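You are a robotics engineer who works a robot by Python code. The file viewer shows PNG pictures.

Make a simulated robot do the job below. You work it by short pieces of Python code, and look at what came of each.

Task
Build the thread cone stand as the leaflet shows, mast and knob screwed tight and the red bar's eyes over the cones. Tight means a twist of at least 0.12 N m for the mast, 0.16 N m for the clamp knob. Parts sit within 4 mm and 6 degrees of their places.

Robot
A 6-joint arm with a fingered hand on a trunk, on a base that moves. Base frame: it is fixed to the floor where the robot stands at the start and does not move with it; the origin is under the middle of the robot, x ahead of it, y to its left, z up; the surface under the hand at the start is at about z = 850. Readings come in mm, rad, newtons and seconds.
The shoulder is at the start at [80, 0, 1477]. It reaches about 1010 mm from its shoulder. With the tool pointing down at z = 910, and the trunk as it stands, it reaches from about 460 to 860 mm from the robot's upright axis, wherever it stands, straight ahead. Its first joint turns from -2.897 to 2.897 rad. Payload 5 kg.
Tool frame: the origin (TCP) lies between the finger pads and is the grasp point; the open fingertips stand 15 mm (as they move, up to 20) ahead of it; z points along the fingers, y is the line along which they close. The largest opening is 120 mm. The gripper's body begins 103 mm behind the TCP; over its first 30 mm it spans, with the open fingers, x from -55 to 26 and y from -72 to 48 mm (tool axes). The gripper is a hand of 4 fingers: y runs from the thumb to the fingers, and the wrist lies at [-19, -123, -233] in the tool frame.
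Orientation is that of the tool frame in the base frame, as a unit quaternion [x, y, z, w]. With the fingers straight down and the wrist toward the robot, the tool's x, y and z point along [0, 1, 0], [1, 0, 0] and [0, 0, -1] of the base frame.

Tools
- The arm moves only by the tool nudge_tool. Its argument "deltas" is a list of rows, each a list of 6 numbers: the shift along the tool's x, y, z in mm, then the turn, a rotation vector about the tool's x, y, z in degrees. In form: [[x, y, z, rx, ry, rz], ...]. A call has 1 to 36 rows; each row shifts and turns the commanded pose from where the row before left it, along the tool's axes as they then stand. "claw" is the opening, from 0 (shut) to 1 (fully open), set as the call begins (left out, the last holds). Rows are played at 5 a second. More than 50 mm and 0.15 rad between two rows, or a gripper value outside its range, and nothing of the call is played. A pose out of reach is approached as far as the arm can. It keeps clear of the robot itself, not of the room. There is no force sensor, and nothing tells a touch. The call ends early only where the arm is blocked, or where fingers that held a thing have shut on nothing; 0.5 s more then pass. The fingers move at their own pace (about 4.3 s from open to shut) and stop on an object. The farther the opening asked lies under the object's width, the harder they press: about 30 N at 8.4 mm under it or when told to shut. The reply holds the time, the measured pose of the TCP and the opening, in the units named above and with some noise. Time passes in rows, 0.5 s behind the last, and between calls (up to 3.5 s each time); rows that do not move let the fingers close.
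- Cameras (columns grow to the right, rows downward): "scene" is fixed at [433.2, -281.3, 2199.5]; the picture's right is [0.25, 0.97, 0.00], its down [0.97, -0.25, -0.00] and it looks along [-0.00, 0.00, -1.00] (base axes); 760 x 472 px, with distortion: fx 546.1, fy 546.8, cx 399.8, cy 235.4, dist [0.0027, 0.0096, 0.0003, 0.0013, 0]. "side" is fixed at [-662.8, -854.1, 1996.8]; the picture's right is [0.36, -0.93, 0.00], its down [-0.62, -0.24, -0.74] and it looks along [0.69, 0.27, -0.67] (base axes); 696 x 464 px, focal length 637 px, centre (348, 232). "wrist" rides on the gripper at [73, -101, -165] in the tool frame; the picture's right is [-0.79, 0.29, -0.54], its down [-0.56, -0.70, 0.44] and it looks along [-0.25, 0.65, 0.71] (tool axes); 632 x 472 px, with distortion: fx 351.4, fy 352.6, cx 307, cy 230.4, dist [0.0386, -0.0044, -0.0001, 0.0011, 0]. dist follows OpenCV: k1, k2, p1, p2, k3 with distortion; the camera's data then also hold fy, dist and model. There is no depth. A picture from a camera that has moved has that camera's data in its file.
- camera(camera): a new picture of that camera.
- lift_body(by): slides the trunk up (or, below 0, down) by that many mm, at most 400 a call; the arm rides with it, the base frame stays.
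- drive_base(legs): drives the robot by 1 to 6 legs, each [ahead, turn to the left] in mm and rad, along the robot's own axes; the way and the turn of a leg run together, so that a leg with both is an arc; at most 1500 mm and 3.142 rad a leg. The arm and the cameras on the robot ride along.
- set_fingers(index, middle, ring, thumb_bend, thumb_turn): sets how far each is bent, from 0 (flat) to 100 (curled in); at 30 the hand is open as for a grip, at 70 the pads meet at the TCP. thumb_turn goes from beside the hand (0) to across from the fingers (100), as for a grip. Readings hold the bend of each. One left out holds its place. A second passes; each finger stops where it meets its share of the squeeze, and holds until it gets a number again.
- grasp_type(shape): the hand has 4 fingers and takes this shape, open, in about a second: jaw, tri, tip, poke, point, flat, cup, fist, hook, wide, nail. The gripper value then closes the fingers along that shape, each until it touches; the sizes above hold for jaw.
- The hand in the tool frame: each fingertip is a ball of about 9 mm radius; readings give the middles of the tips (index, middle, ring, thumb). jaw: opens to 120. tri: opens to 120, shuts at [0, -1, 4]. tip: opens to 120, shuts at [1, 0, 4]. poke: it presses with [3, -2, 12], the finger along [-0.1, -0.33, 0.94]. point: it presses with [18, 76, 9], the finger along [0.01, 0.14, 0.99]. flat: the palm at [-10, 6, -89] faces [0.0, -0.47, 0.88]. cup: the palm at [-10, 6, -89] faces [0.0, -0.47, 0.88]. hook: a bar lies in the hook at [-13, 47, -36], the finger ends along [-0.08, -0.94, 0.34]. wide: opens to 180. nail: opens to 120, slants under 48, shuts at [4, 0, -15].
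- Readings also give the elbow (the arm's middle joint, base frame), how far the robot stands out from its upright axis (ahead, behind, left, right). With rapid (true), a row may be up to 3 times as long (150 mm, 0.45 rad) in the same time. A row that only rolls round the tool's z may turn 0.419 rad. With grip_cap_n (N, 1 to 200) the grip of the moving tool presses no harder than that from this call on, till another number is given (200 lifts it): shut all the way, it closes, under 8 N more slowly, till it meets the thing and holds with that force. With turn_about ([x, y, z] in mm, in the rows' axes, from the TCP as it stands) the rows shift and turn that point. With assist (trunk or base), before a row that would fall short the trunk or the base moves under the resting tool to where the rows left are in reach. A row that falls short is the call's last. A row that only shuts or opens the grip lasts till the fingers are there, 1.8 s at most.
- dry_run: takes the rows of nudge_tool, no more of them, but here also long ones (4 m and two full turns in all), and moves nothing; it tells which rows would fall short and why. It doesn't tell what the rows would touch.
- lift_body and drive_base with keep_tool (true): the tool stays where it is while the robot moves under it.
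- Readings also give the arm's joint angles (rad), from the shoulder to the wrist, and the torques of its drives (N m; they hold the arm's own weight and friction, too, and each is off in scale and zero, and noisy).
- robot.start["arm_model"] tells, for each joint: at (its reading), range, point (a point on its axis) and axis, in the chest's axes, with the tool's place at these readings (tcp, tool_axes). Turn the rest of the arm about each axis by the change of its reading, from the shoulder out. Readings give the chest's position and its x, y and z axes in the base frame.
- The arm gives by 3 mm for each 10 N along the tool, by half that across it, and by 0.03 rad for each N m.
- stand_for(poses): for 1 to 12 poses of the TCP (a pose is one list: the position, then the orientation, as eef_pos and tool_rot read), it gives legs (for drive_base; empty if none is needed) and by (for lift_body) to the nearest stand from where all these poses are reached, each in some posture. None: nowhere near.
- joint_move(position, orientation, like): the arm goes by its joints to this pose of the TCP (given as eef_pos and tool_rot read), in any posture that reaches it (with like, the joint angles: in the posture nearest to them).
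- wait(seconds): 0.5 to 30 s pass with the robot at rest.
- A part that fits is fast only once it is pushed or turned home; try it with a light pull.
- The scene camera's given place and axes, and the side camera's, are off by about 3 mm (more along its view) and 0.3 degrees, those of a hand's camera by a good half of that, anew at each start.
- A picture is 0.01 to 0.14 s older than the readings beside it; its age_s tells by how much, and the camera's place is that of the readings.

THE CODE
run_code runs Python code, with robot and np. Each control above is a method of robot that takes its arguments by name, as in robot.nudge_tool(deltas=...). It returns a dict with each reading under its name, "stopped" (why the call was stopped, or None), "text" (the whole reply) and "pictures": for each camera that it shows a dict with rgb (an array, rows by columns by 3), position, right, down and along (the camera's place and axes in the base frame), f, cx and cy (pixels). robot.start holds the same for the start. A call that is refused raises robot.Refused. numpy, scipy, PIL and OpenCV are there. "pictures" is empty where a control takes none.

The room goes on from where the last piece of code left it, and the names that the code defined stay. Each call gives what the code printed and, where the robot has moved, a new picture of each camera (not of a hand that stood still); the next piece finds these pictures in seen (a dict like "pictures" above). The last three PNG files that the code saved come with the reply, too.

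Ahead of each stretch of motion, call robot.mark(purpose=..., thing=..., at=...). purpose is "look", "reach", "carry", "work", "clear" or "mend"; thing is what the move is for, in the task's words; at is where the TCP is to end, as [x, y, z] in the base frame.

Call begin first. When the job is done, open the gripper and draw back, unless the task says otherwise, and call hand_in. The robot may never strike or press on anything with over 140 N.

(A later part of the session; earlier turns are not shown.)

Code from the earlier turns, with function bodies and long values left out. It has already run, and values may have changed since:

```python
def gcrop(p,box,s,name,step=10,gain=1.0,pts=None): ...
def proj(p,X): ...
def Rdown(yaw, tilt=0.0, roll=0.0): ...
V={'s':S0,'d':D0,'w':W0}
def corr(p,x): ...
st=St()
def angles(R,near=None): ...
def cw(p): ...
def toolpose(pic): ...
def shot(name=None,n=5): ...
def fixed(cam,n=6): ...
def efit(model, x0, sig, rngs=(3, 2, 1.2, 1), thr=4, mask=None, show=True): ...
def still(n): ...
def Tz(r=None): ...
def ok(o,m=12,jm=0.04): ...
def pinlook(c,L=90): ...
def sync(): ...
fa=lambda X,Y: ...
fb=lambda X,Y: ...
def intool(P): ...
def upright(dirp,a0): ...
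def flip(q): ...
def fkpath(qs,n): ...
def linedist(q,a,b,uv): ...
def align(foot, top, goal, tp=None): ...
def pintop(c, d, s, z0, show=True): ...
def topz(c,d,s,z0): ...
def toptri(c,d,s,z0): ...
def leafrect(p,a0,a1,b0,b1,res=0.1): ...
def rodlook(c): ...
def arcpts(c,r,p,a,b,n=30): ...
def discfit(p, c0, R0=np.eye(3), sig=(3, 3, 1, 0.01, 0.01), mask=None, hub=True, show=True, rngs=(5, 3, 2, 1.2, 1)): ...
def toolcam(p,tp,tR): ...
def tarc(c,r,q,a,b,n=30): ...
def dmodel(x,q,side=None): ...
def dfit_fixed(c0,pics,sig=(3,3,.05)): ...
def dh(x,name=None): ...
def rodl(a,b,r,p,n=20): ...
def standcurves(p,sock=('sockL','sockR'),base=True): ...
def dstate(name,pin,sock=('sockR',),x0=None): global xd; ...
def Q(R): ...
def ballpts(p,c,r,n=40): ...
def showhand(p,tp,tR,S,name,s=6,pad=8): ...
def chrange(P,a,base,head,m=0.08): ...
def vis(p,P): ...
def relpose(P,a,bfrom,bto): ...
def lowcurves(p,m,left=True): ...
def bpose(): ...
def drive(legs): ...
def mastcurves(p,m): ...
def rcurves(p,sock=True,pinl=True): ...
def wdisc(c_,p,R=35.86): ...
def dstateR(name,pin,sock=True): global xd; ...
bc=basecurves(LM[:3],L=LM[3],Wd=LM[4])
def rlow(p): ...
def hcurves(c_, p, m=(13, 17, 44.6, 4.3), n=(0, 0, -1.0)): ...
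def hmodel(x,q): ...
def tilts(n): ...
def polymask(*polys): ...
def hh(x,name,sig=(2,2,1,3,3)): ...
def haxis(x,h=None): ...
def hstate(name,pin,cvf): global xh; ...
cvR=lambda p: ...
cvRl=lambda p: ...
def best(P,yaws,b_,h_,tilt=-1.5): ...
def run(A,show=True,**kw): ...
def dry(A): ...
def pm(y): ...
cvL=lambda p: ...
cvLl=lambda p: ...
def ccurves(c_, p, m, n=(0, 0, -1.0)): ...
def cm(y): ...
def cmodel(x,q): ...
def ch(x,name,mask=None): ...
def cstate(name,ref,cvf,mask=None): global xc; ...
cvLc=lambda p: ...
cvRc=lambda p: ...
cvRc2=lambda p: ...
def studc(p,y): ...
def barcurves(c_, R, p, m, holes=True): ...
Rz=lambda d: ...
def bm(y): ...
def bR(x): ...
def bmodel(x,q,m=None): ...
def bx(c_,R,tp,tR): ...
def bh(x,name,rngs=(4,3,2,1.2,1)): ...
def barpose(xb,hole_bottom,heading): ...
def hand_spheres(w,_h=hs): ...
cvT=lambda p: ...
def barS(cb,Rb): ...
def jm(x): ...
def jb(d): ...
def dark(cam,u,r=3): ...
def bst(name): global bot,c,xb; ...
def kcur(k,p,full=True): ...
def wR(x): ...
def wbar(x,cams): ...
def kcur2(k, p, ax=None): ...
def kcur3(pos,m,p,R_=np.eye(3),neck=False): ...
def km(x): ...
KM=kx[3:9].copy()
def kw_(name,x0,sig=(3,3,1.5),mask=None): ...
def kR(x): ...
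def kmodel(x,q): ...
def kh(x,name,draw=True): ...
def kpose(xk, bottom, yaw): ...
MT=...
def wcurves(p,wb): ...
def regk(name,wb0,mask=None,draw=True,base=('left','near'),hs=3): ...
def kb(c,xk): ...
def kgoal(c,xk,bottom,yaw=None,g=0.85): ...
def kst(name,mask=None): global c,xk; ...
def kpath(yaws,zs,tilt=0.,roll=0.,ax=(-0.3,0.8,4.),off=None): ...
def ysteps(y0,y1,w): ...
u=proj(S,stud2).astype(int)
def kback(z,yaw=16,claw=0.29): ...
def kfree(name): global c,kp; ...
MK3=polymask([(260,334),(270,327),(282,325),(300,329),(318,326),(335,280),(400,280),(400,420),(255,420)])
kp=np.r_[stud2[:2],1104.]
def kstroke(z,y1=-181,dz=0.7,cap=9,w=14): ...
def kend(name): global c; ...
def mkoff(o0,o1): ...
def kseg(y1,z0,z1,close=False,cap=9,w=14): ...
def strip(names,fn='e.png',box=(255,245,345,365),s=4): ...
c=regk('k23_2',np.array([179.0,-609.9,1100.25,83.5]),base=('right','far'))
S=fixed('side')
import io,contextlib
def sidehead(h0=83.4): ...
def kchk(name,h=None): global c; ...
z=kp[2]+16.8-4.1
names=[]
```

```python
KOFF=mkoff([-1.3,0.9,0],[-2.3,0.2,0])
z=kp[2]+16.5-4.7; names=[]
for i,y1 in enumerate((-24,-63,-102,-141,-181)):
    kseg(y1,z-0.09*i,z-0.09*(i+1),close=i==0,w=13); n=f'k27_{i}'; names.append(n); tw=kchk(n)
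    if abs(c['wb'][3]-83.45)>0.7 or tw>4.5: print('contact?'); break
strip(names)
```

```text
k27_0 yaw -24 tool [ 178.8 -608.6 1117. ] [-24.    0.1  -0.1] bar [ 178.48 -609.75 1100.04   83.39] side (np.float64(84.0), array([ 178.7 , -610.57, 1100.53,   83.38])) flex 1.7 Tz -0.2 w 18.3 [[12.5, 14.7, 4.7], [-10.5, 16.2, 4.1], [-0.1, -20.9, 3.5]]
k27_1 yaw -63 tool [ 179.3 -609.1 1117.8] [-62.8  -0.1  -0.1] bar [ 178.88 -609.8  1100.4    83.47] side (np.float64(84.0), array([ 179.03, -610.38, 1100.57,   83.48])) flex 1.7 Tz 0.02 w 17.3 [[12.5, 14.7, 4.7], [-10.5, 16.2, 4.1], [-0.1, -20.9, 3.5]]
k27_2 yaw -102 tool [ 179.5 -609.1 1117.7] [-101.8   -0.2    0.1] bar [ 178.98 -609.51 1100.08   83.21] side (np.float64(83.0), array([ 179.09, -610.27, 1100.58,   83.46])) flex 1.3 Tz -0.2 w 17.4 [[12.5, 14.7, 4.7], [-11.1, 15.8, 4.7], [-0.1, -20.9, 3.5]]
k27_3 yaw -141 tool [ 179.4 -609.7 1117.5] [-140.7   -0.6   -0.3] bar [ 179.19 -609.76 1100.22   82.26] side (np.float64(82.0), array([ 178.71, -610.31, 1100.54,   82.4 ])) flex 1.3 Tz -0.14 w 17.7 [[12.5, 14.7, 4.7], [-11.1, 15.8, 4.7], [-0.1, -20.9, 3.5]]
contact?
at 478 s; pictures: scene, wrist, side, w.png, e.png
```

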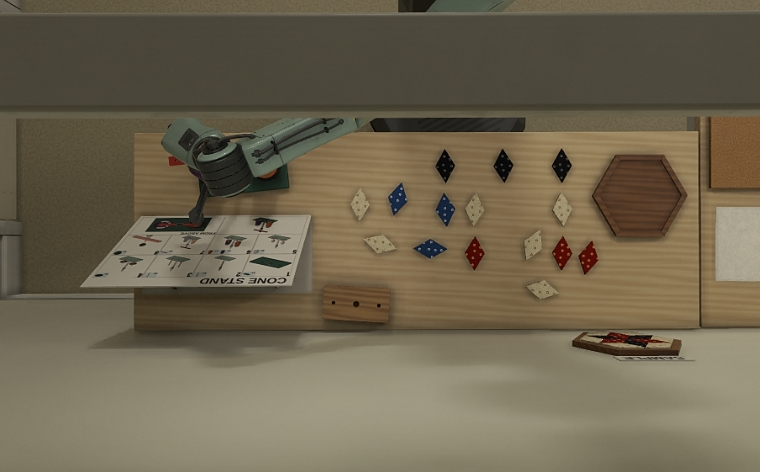

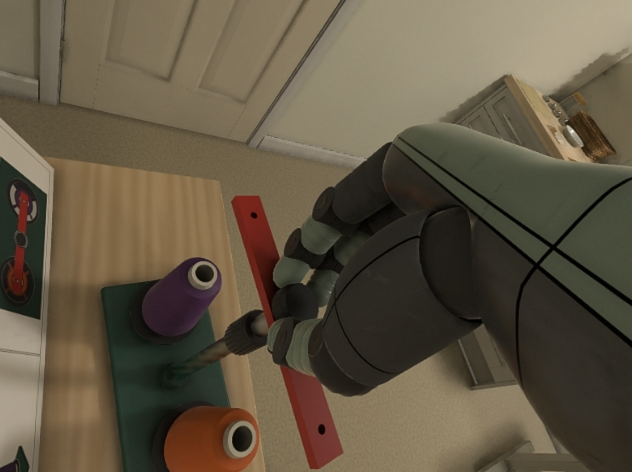

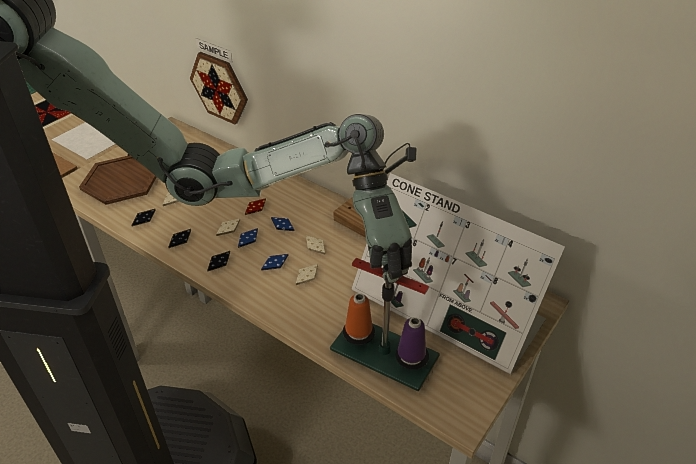

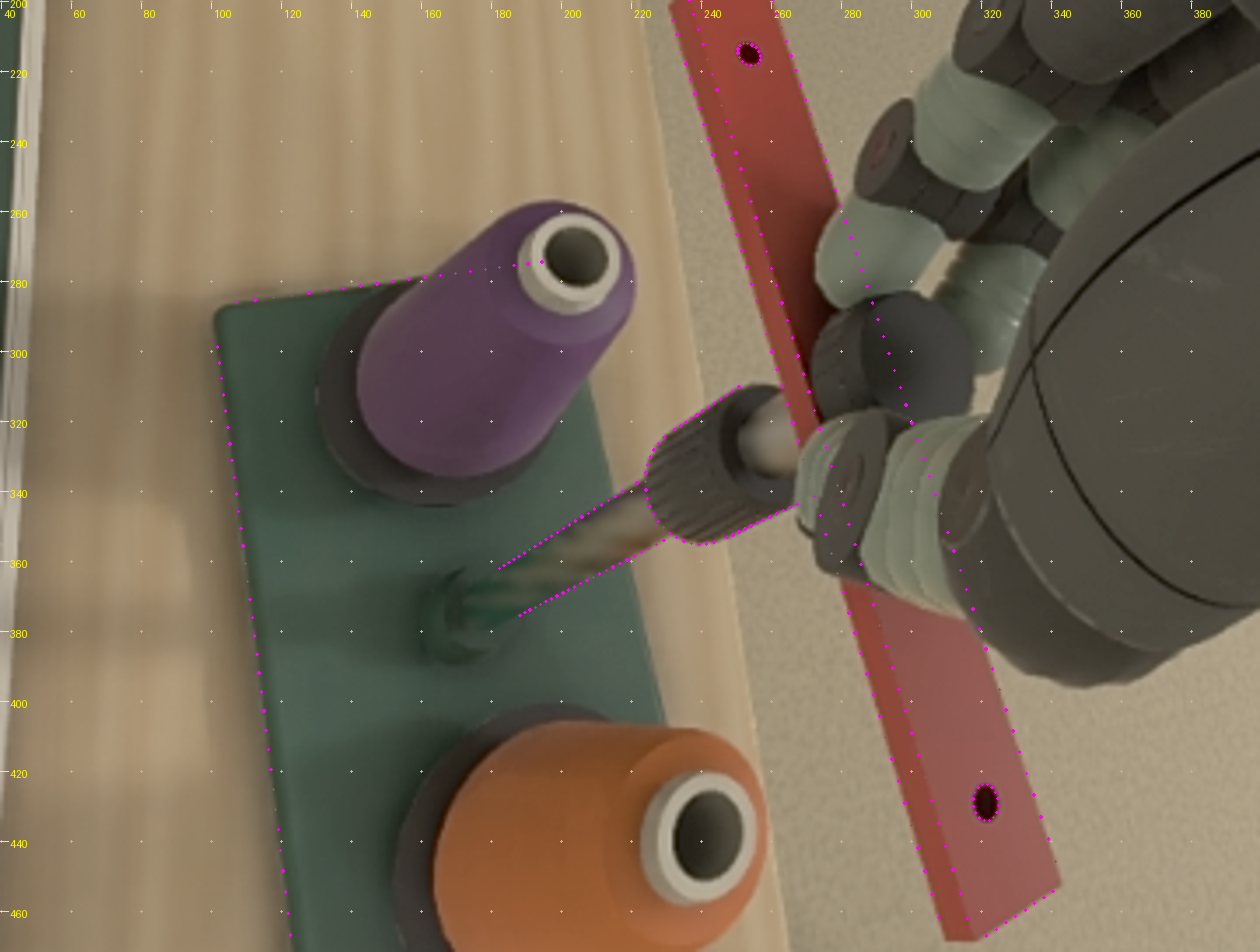

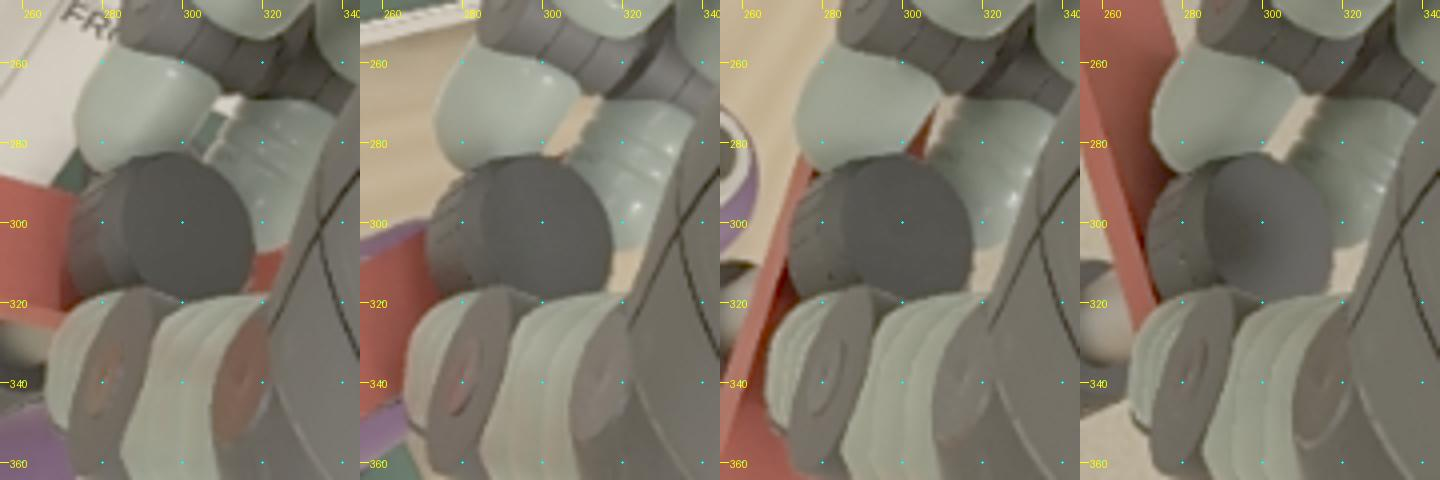

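```python
def kturn(dy,dx=0.,dz=0.,**kw):
    n=max(1,int(np.ceil(abs(dy)/6))); A=[]
    for k in np.arange(1,n+1)/n:
        A.append(np.r_[st.p+Rdown(st.a[0]+dy*k)[:,0]*dx*k+[0,0,dz*k],st.a+[dy*k,0,0]])
    run(np.array(A),show=False,**kw)
kturn(-4); kchk('k28')
```

```text
k28 yaw -145 tool [ 179.8 -609.6 1117.9] [-144.4   -0.7   -0.4] bar [ 177.56 -609.48 1100.86   84.24] side (np.float64(82.0), array([ 178.68, -610.34, 1100.55,   82.23])) flex 1.3 Tz -0.21 w 17.8 [[12.5, 14.7, 4.7], [-11.1, 15.8, 4.7], [-0.1, -20.9, 3.5]]
at 478 s; pictures: scene, wrist, side, w.png
```

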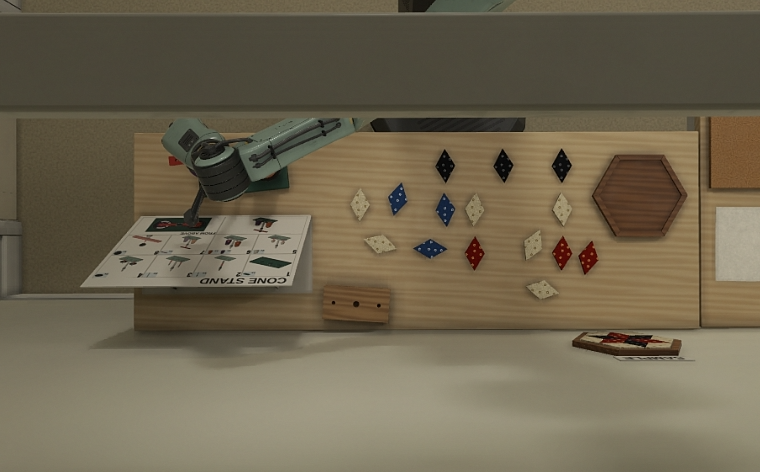

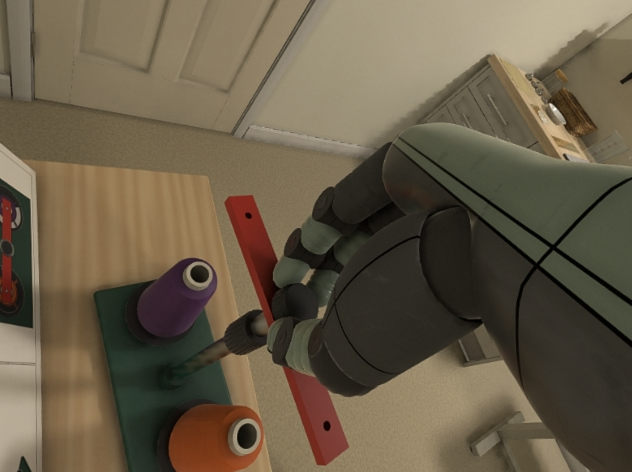

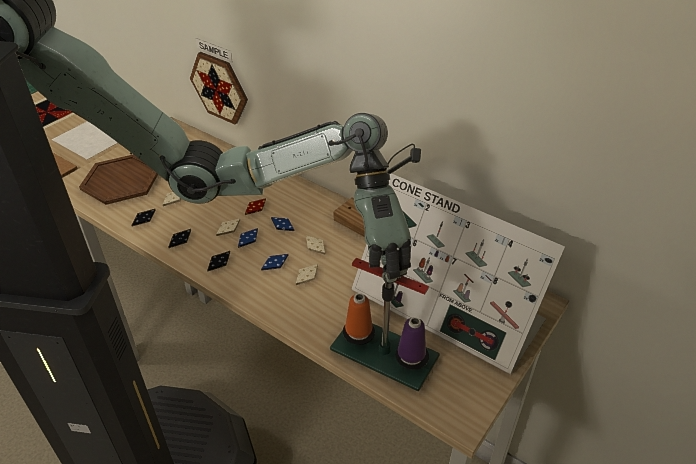

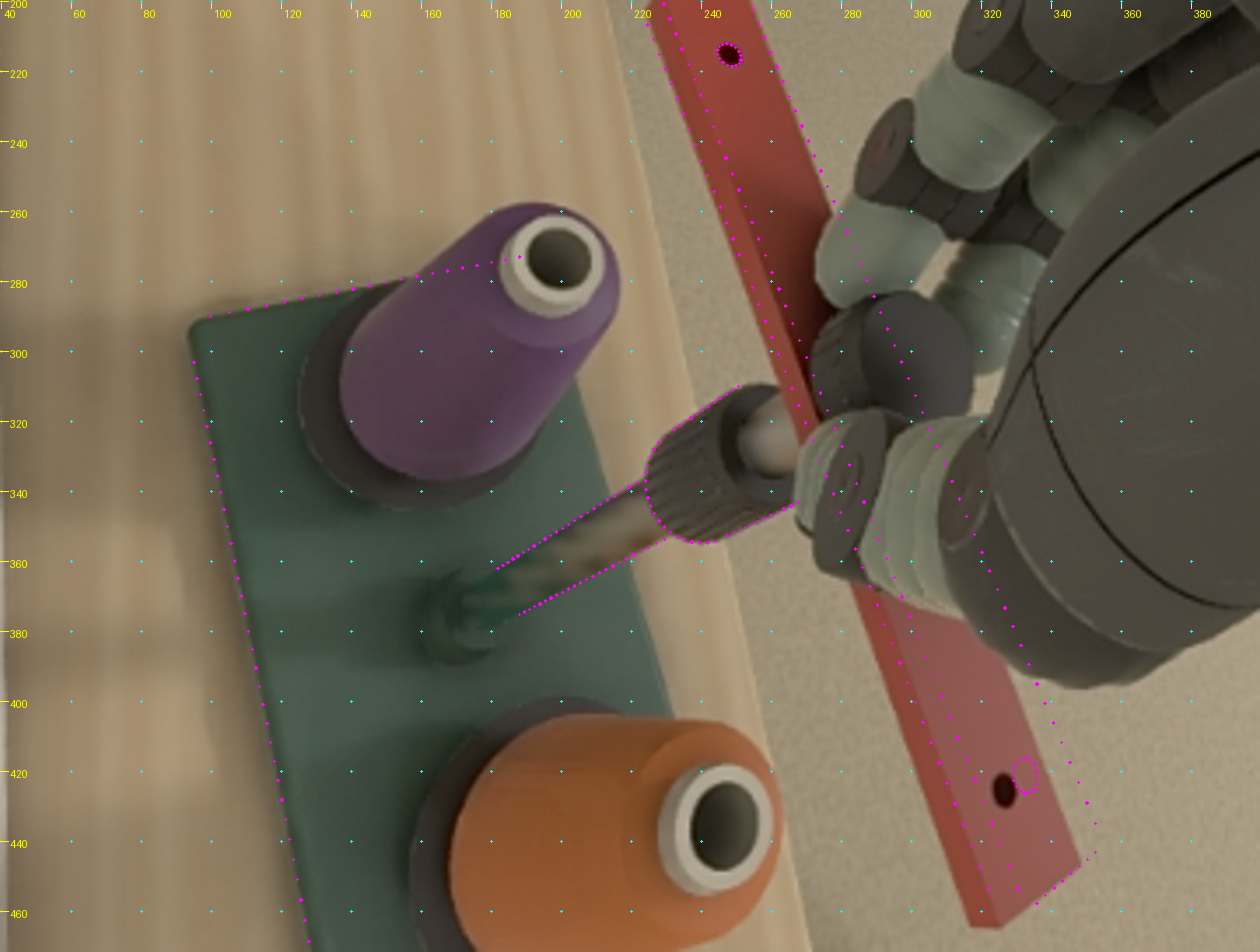

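```python
def regk2(name,wb0,base):
    pic=V[name]; p0=cw(pic); fc=cvT(p0)+[bc[k] for k in base]
    x0=efit(lambda x:[(p0,proj(corr(p0,x),k)) for k in fc],np.zeros(6),np.r_[1,1,1,.13,.13,.13],mask=MT,thr=2.5,rngs=(4,3,2,1.2),show=False)
    def m(x):
        c_=corr(p0,x[:6]); return [(p0,proj(c_,k)) for k in fc+wcurves(p0,x[6:])]
    x=efit(m,np.r_[x0,wb0],np.r_[1,1,1,.13,.13,.13,.3,.3,.3,3],mask=MT,thr=2.5,rngs=(3,2,1.2,1),show=False)
    c_=corr(p0,x[:6]); c_['tp'],c_['tR']=toolpose(corr(pic,x[:6])); c_['wb']=x[6:]; c_['x']=x[:6]
    gcrop(p0,(40,180,400,472),3,'/tmp/w.png',step=20,gain=1.5,pts=np.vstack([k[1] for k in m(x)]))
    return c_
def kchk(name):
    global c
    sh=sidehead(); y=st.a[0]
    with contextlib.redirect_stdout(io.StringIO()):
        shot(name,10)
        c=regk2(name,np.array([179.0,-609.8,1100.2,sh[1][3]]),('left','near') if y>-50 else ('left','far','near') if y>-130 else ('right','far'))
    t=np.array(st.last['fingertips']); tw=np.degrees(np.arctan2((t[0,0]+t[1,0])/2-t[3,0],(t[0,1]+t[1,1])/2-t[3,1]))
    print(name,'yaw',round(y,1),'tool',c['tp'].round(1),angles(c['tR']).round(1),'corr',c['x'].round(2),'bar',c['wb'].round(2),'side',sh[1],'\n   flex',round(tw,1),'Tz',round(Tz(),2),'w',st.last['gripper_width'],t[[0,1,3]].tolist(),st.last['joint torques'])
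    return tw
kchk('k28')
kturn(-10); kchk('k29'); strip(['k27_3','k28','k29'])
```

```text
k28 yaw -145.0 tool [ 179.2 -609.6 1117.4] [-144.4   -0.6   -0.3] corr [ 0.4  -0.78  1.34  0.11  0.17 -0.07] bar [ 179.23 -609.73 1100.24   82.1 ] side [ 178.67 -610.33 1100.54   82.23] 
   flex 1.3 Tz -0.21 w 17.8 [[12.5, 14.7, 4.7], [-11.1, 15.8, 4.7], [-0.1, -20.9, 3.5]] [0.3, 27.29, -0.63, 11.93, -2.09, 0.64, -0.1]
k29 yaw -155.0 tool [ 179.3 -609.9 1117. ] [-154.5   -0.6   -0.2] corr [ 0.2   0.06  0.38  0.19  0.14 -0.1 ] bar [ 179.23 -609.83 1100.24   81.88] side [ 178.84 -610.35 1100.55   82.04] 
   flex 0.9 Tz -0.19 w 17.9 [[12.5, 14.7, 4.7], [-11.6, 17.2, 5.4], [-0.1, -20.9, 3.5]] [-0.68, 26.71, -0.74, 10.9, -1.8, 0.26, -0.09]
at 479 s; pictures: scene, wrist, side, w.png, e.png
```

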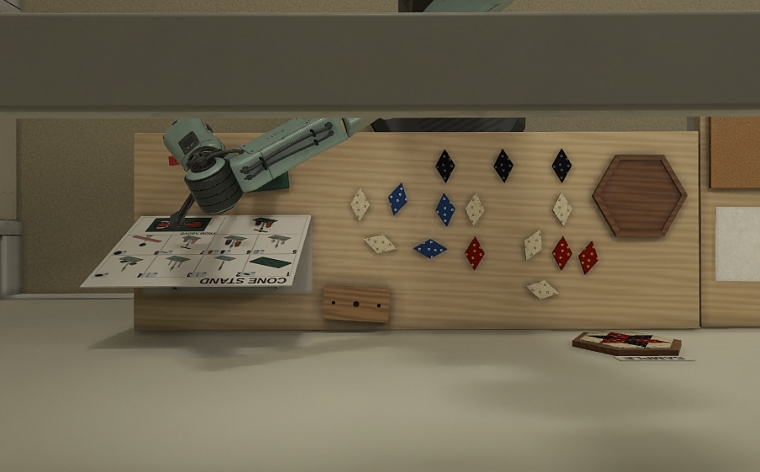

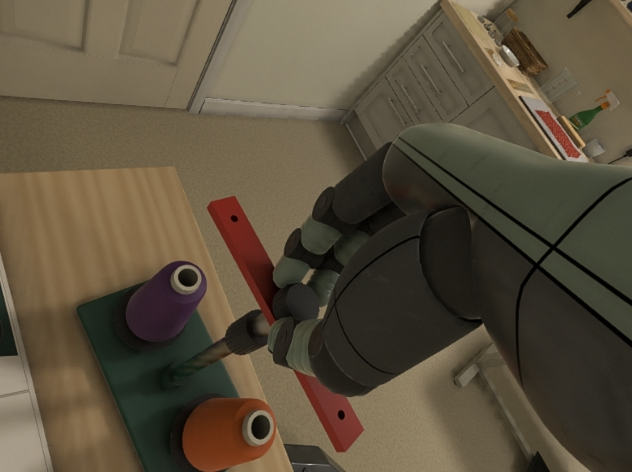

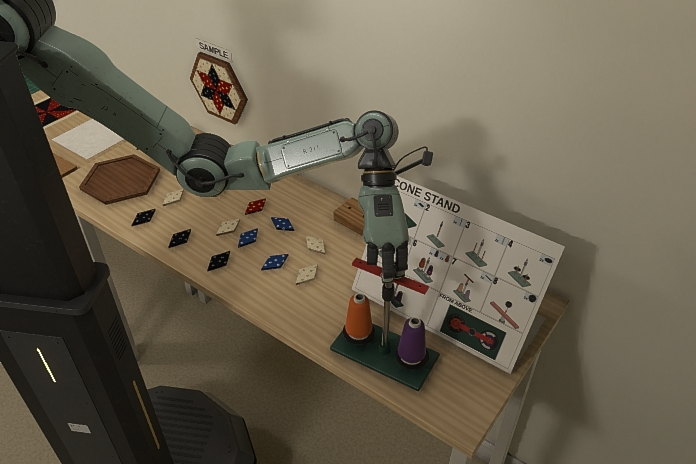

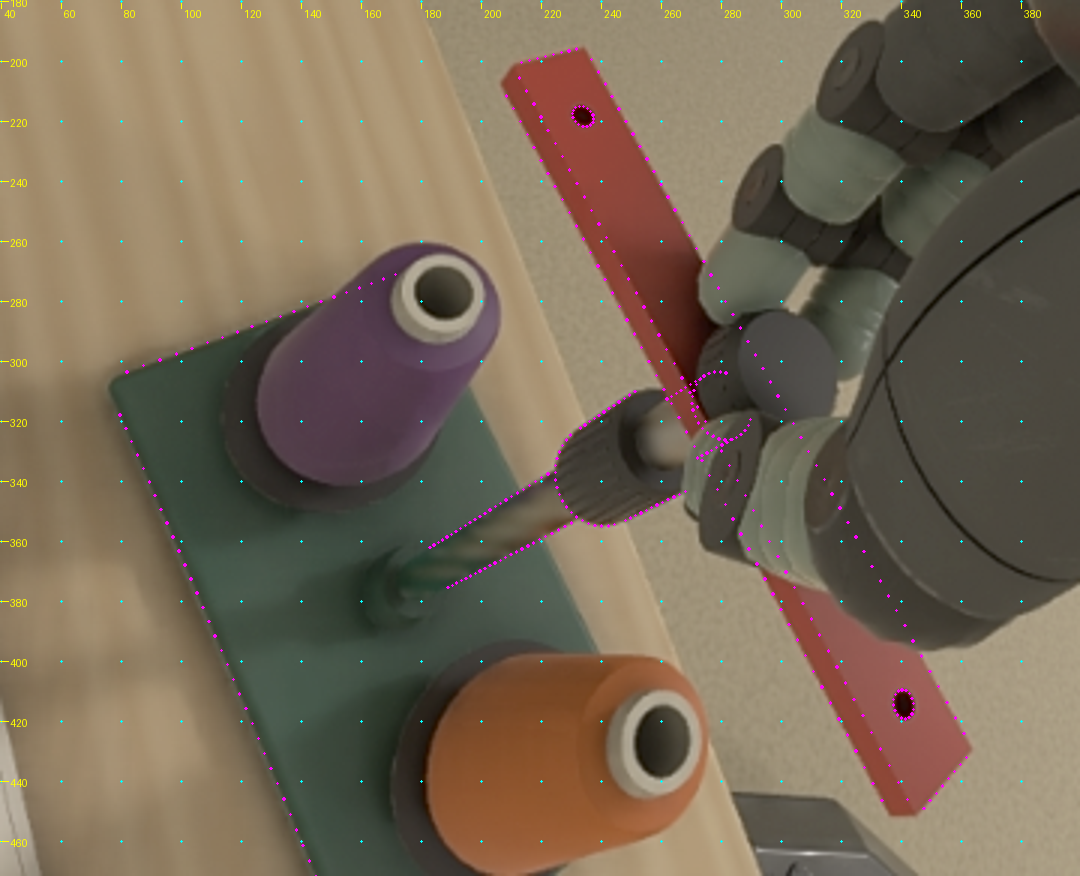

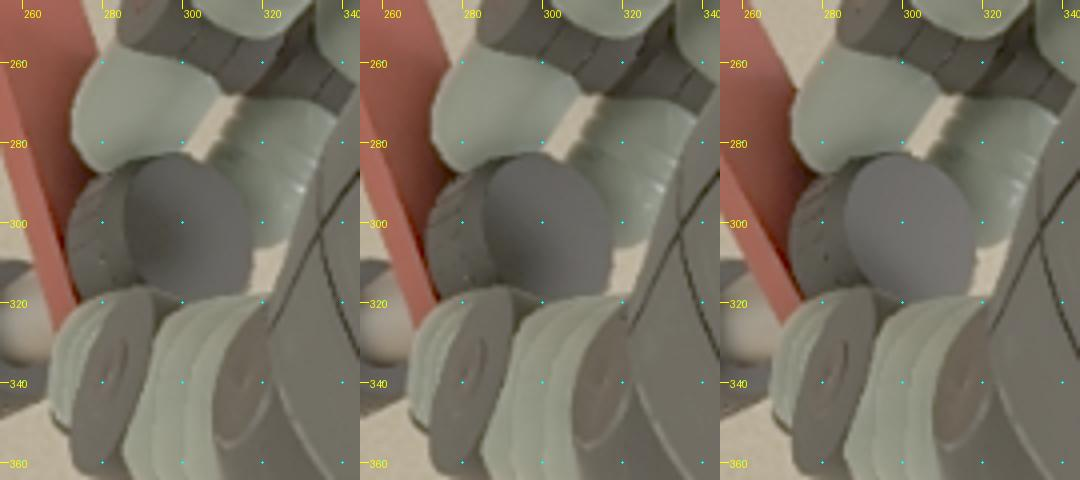

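```python
names=['k29']
for i in range(2):
    h0=c['wb'][3]; kturn(-13); n=f'k30_{i}'; names.append(n); tw=kchk(n)
    if abs(c['wb'][3]-h0)>0.8 or tw>4: print('stop'); break
strip(names)
```

```text
k30_0 yaw -168.0 tool [ 179.5 -610.3 1117.3] [-167.2   -0.7    0.1] corr [-0.16 -0.63  1.67  0.16  0.18 -0.07] bar [ 179.21 -609.89 1100.25   81.55] side [ 178.85 -610.29 1100.56   81.69] 
   flex 1.9 Tz -0.19 w 17.5 [[12.5, 14.7, 4.7], [-11.6, 17.2, 5.4], [-0.8, -20.8, 3.1]] [-1.27, 27.79, -0.79, 11.01, -1.74, -0.05, -0.07]
k30_1 yaw -181.0 tool [ 179.4 -610.4 1117.3] [-180.1   -0.3    0.2] corr [ 0.38 -0.85  0.45  0.16  0.08  0.04] bar [ 179.12 -609.91 1100.22   81.25] side [ 178.72 -610.23 1100.55   81.47] 
   flex 3.1 Tz -0.02 w 17.2 [[12.5, 14.7, 4.7], [-11.6, 17.2, 5.4], [-1.4, -18.6, 2.4]] [-2.03, 27.91, -0.7, 10.47, -1.38, -1.33, -0.08]
at 481 s; pictures: scene, wrist, side, w.png, e.png
```

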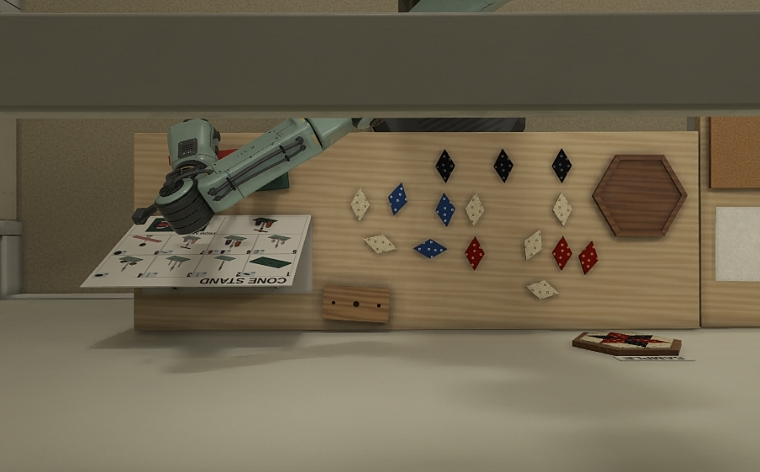

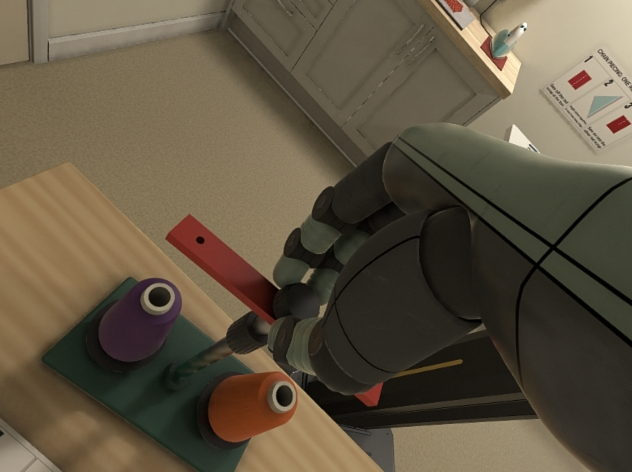

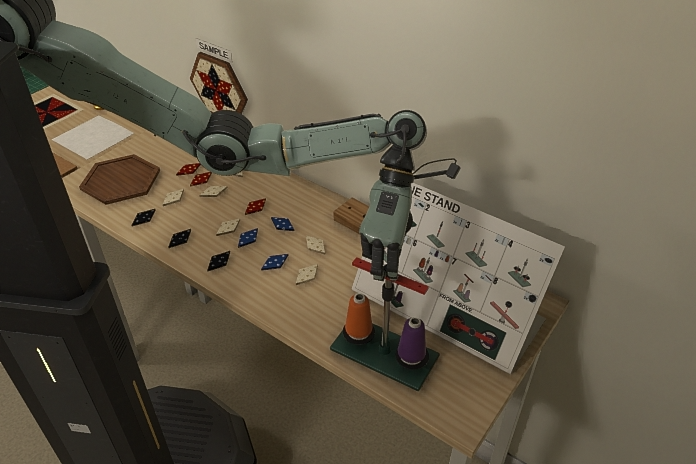

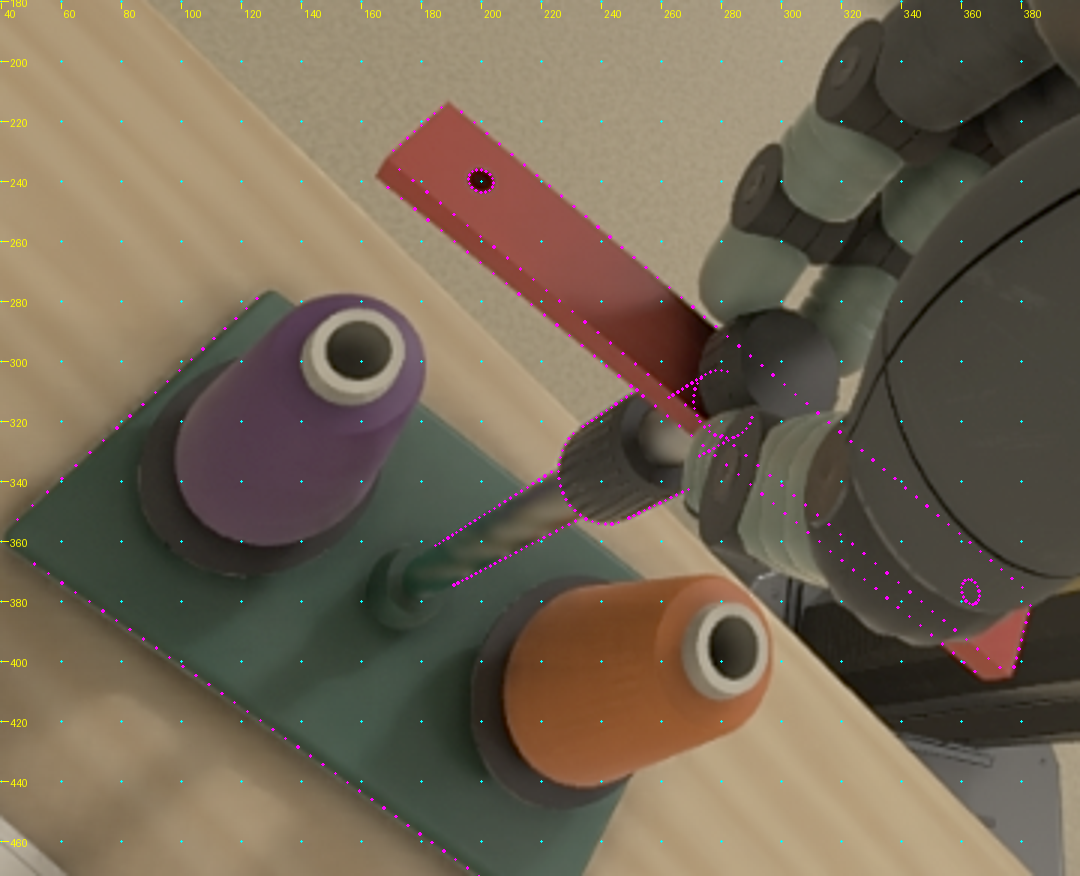

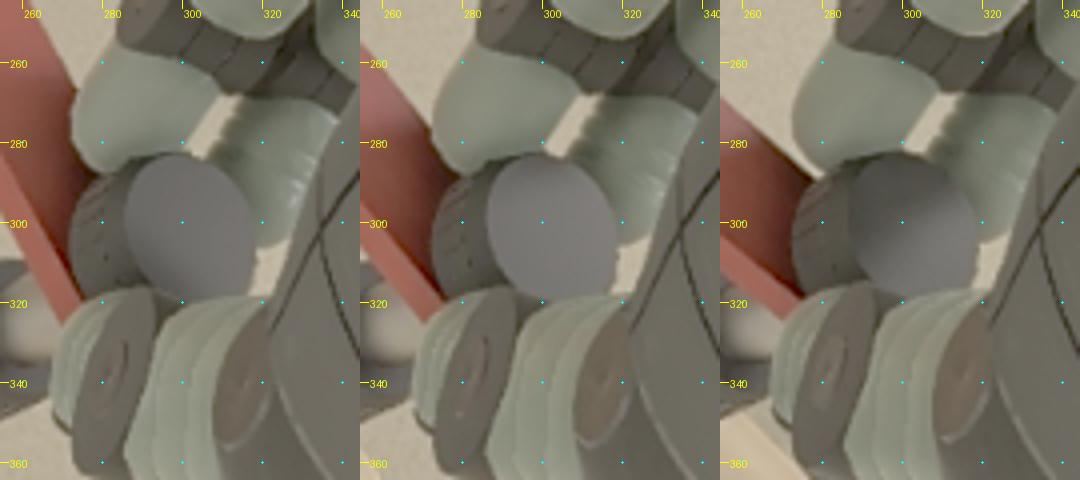

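```python
print(st.p,st.a)
KOFF=mkoff([-1.3,0.9,0],[-2.1,0.3,0])
y0=st.a[0]; ys=ysteps(y0,-130,15)
A=np.vstack([still(1),kpath([y0],st.p[2]),kpath(ys,np.linspace(st.p[2],1111.5,len(ys)))])
run(A,claw=0.29)
wb=np.array([179.1,-609.85,1100.25,81.3])
kchk('k31')
x=efit(lambda x:[(c,proj(c,k)) for k in kcur3(x,KM,c)],np.r_[179.0,-609.3,1100.2],np.array([.3,.3,1.]),rngs=(3,2,1.2,1),thr=1.0,mask=MK3)
print('in tool',c['tR'].T@(x-c['tp']),'off',c['tp']-st.p)
r=robot.camera(camera='wrist'); print(r.keys(), r.get('joint torques'))
```

```text
[ 181.407 -609.322 1111.983] [-181.    0.    0.]
t 484.6 stop None pos [178.8, -607.8, 1116.7] err [-2.3  1.5  5.2] ang [-129.6   -0.2    0.2] w 37.5 bend [59.0, 58.0, 95.0, 57.0, 100.0] chest [6.9, 26.3, 1556.7] 
   tips [[11.7, 26.7, 4.1], [-10.4, 26.5, 4.7], [-33.4, -7.0, -66.7], [-0.9, -28.0, 2.3]] tq [-0.22, 23.57, -1.23, 10.66, -1.32, 1.04, 0.02]
k31 yaw -130.0 tool [ 179.1 -608.5 1116.6] [-129.7   -0.5    0. ] corr [-0.18  0.91  1.81  0.19  0.19 -0.06] bar [ 179.12 -609.63 1100.13   81.8 ] side [ 178.93 -610.49 1100.54   81.8 ] 
   flex 1.6 Tz -0.09 w 37.5 [[11.7, 26.7, 4.1], [-10.4, 26.5, 4.7], [-0.9, -28.0, 2.3]] [-0.22, 23.57, -1.23, 10.66, -1.32, 1.04, 0.02]
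fit [ 178.81 -608.87 1100.84] sd [0.2  0.08 0.3 ] n 88 med 0.2
in tool [-0.045  0.324 15.79 ] off [-2.001  0.742  5.127]
dict_keys(['stopped', 'text', 'taken', 'pictures']) None
at 485 s; pictures: scene, wrist, side, w.png
```

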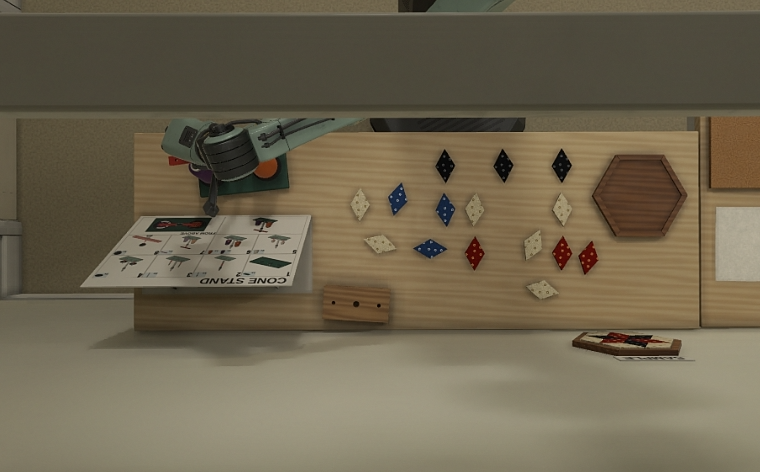

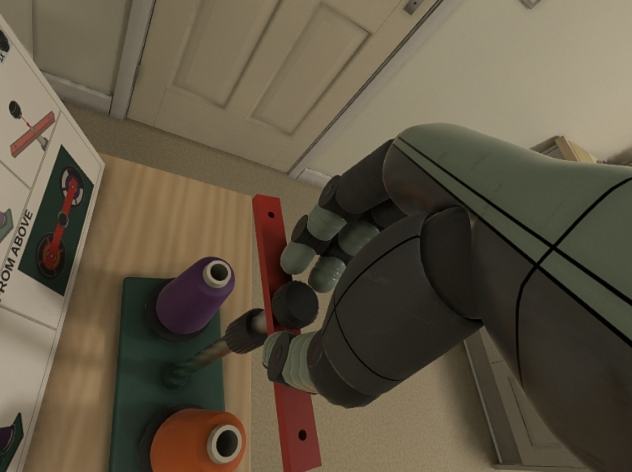

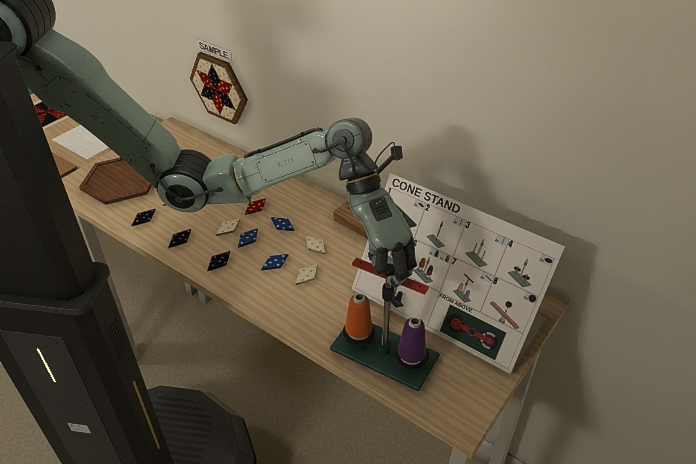

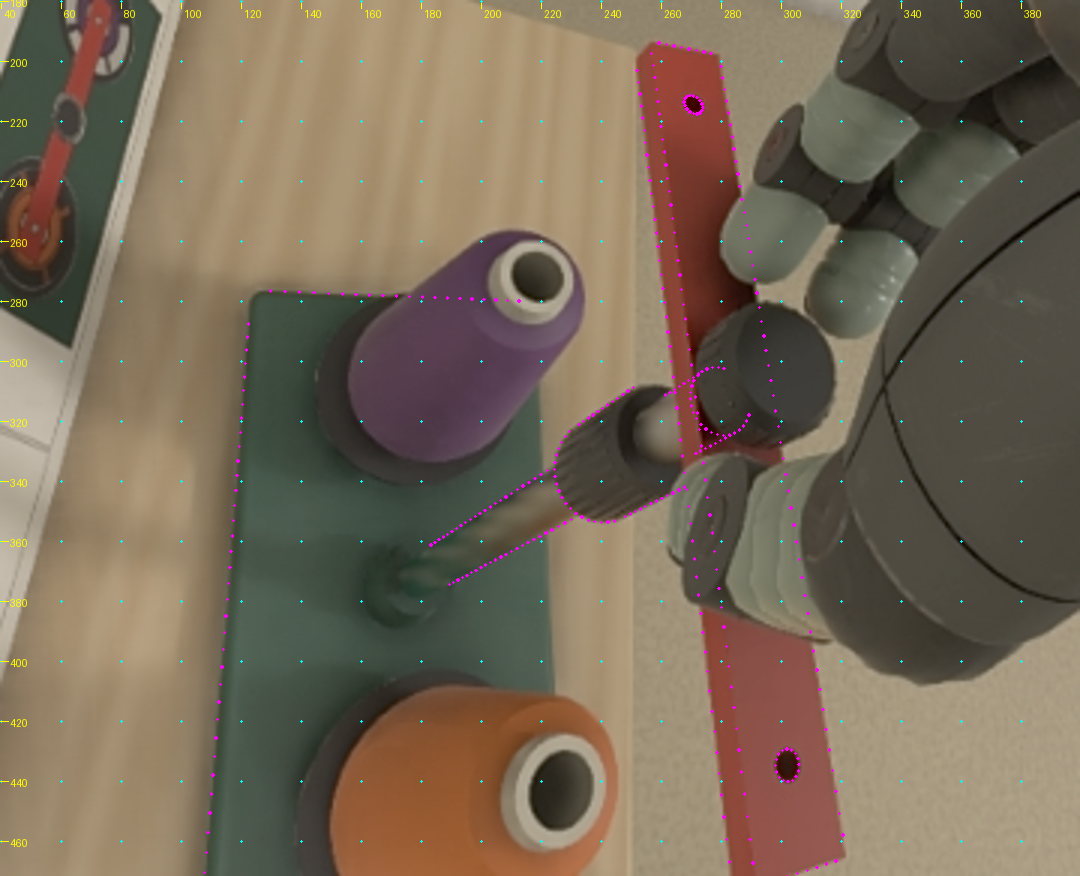

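```python
A=np.tile(np.r_[st.p+[0,0,-0.1],st.a+[0,-0.7,0]],(4,1))
run(A,claw=0,grip_cap_n=200); kchk('k32'); strip(['k31','k32'],s=6)
```

```text
t 486.6 stop None pos [179.4, -607.6, 1116.4] err [-1.7  1.7  5. ] ang [-129.6   -0.8   -0.3] w 14.4 bend [66.0, 66.0, 100.0, 64.0, 100.0] chest [6.9, 26.0, 1556.6] 
   tips [[12.0, 16.1, 4.2], [-9.8, 16.8, 4.0], [-32.8, -7.2, -75.3], [0.1, -18.0, 3.1]] tq [-0.93, 28.18, -0.41, 12.52, -1.54, 1.51, -0.04]
k32 yaw -130.0 tool [ 179.6 -608.6 1115.7] [-129.5   -1.1   -0.3] corr [ 0.77  0.41  1.47  0.17  0.15 -0.1 ] bar [ 179.17 -609.64 1100.19   81.84] side [ 178.97 -610.59 1100.53   81.74] 
   flex 1.7 Tz -0.24 w 14.4 [[12.0, 16.1, 4.2], [-9.8, 16.8, 4.0], [0.1, -18.0, 3.1]] [-0.93, 28.18, -0.41, 12.52, -1.54, 1.51, -0.04]
at 487 s; pictures: scene, wrist, side, w.png, e.png
```

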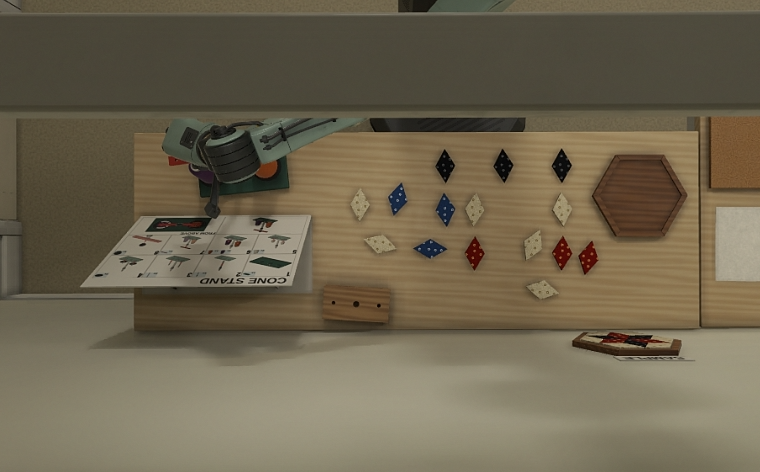

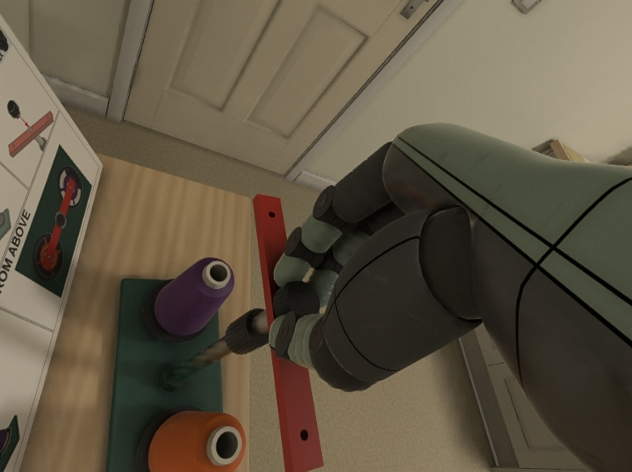

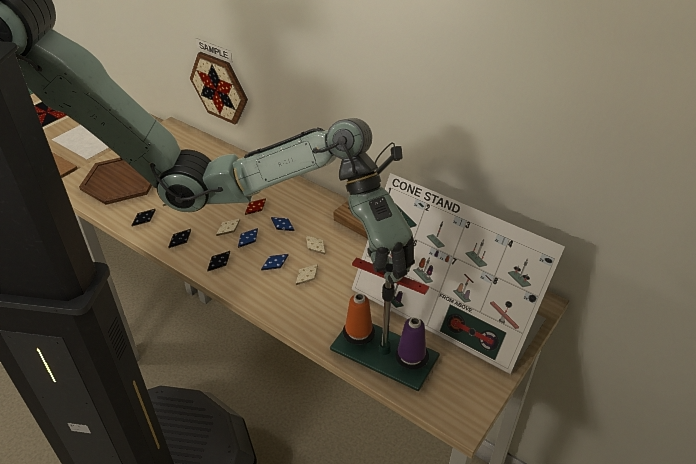

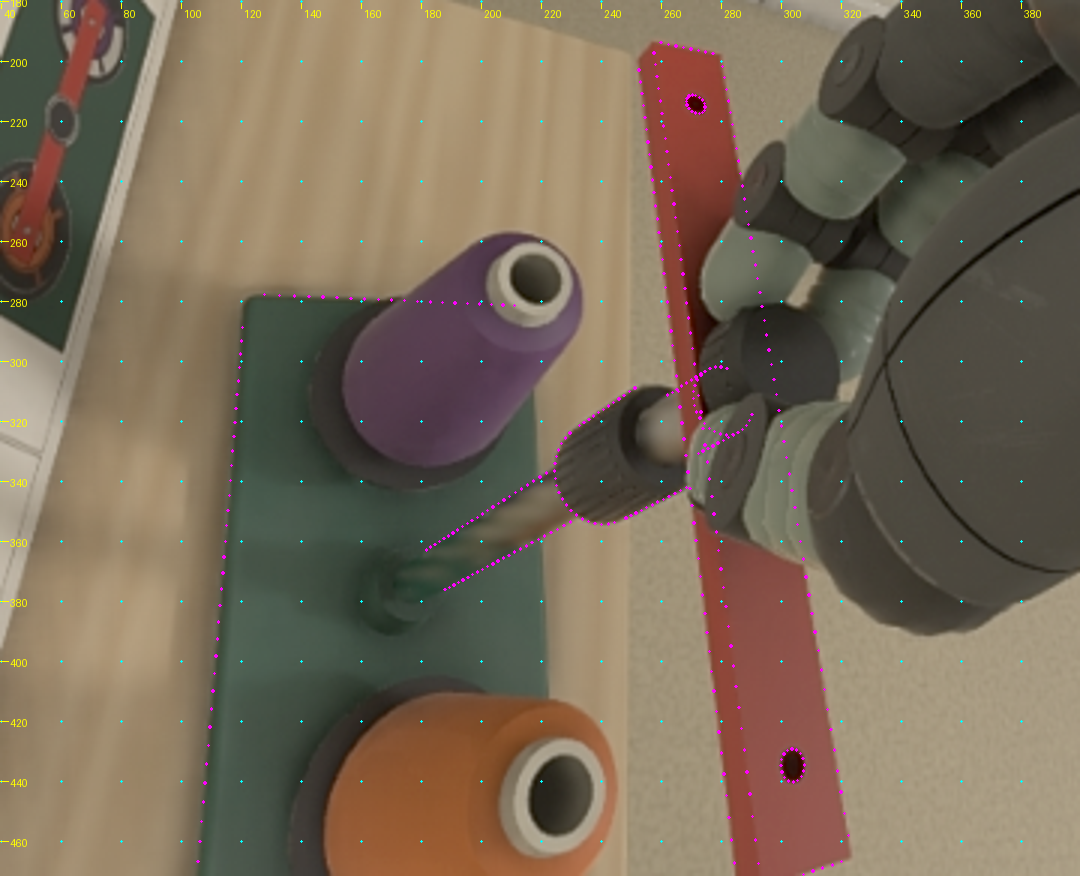

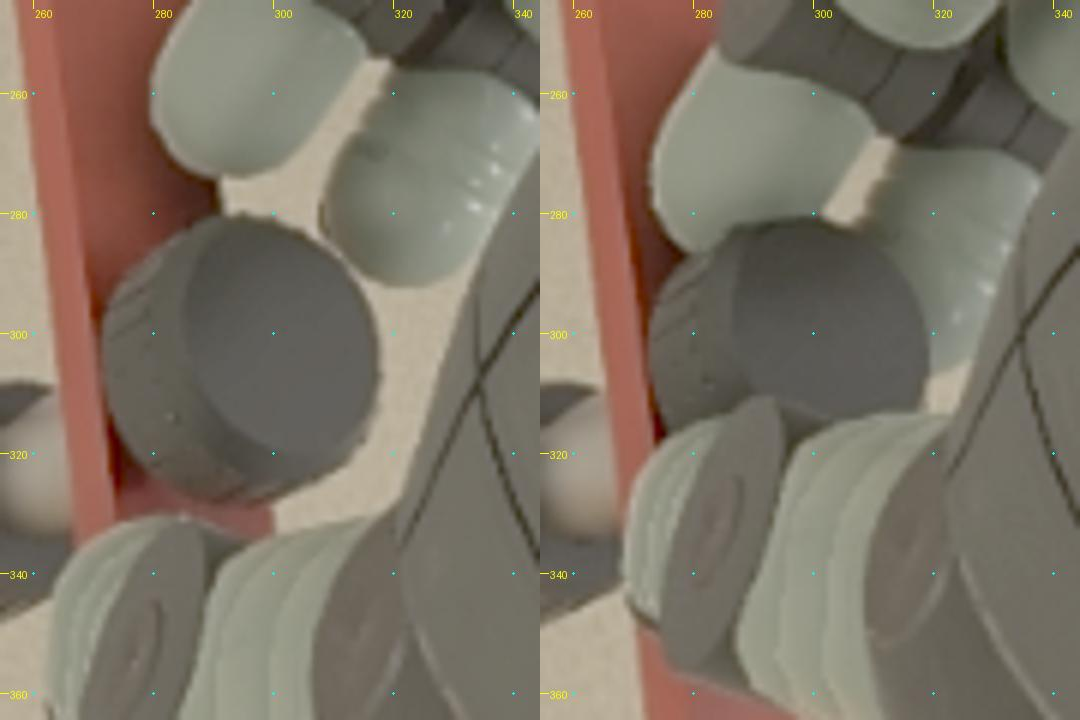

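```python
kturn(-9,dx=1.0,dz=-0.3); kchk('k33'); strip(['k32','k33'],s=6)
```

```text
k33 yaw -139.0 tool [ 180.2 -609.7 1116.1] [-138.5   -1.3   -0.2] corr [-0.77  1.36  2.52  0.14  0.13 -0.05] bar [ 179.27 -609.71 1100.2    81.39] side [ 179.   -610.56 1100.55   81.38] 
   flex 5.7 Tz -0.03 w 13.2 [[10.6, 14.9, 3.5], [-11.3, 15.5, 4.7], [-3.6, -17.6, 2.6]] [-1.67, 27.92, -1.15, 12.3, -1.52, 1.3, 0.16]
at 488 s; pictures: scene, wrist, side, w.png, e.png
```

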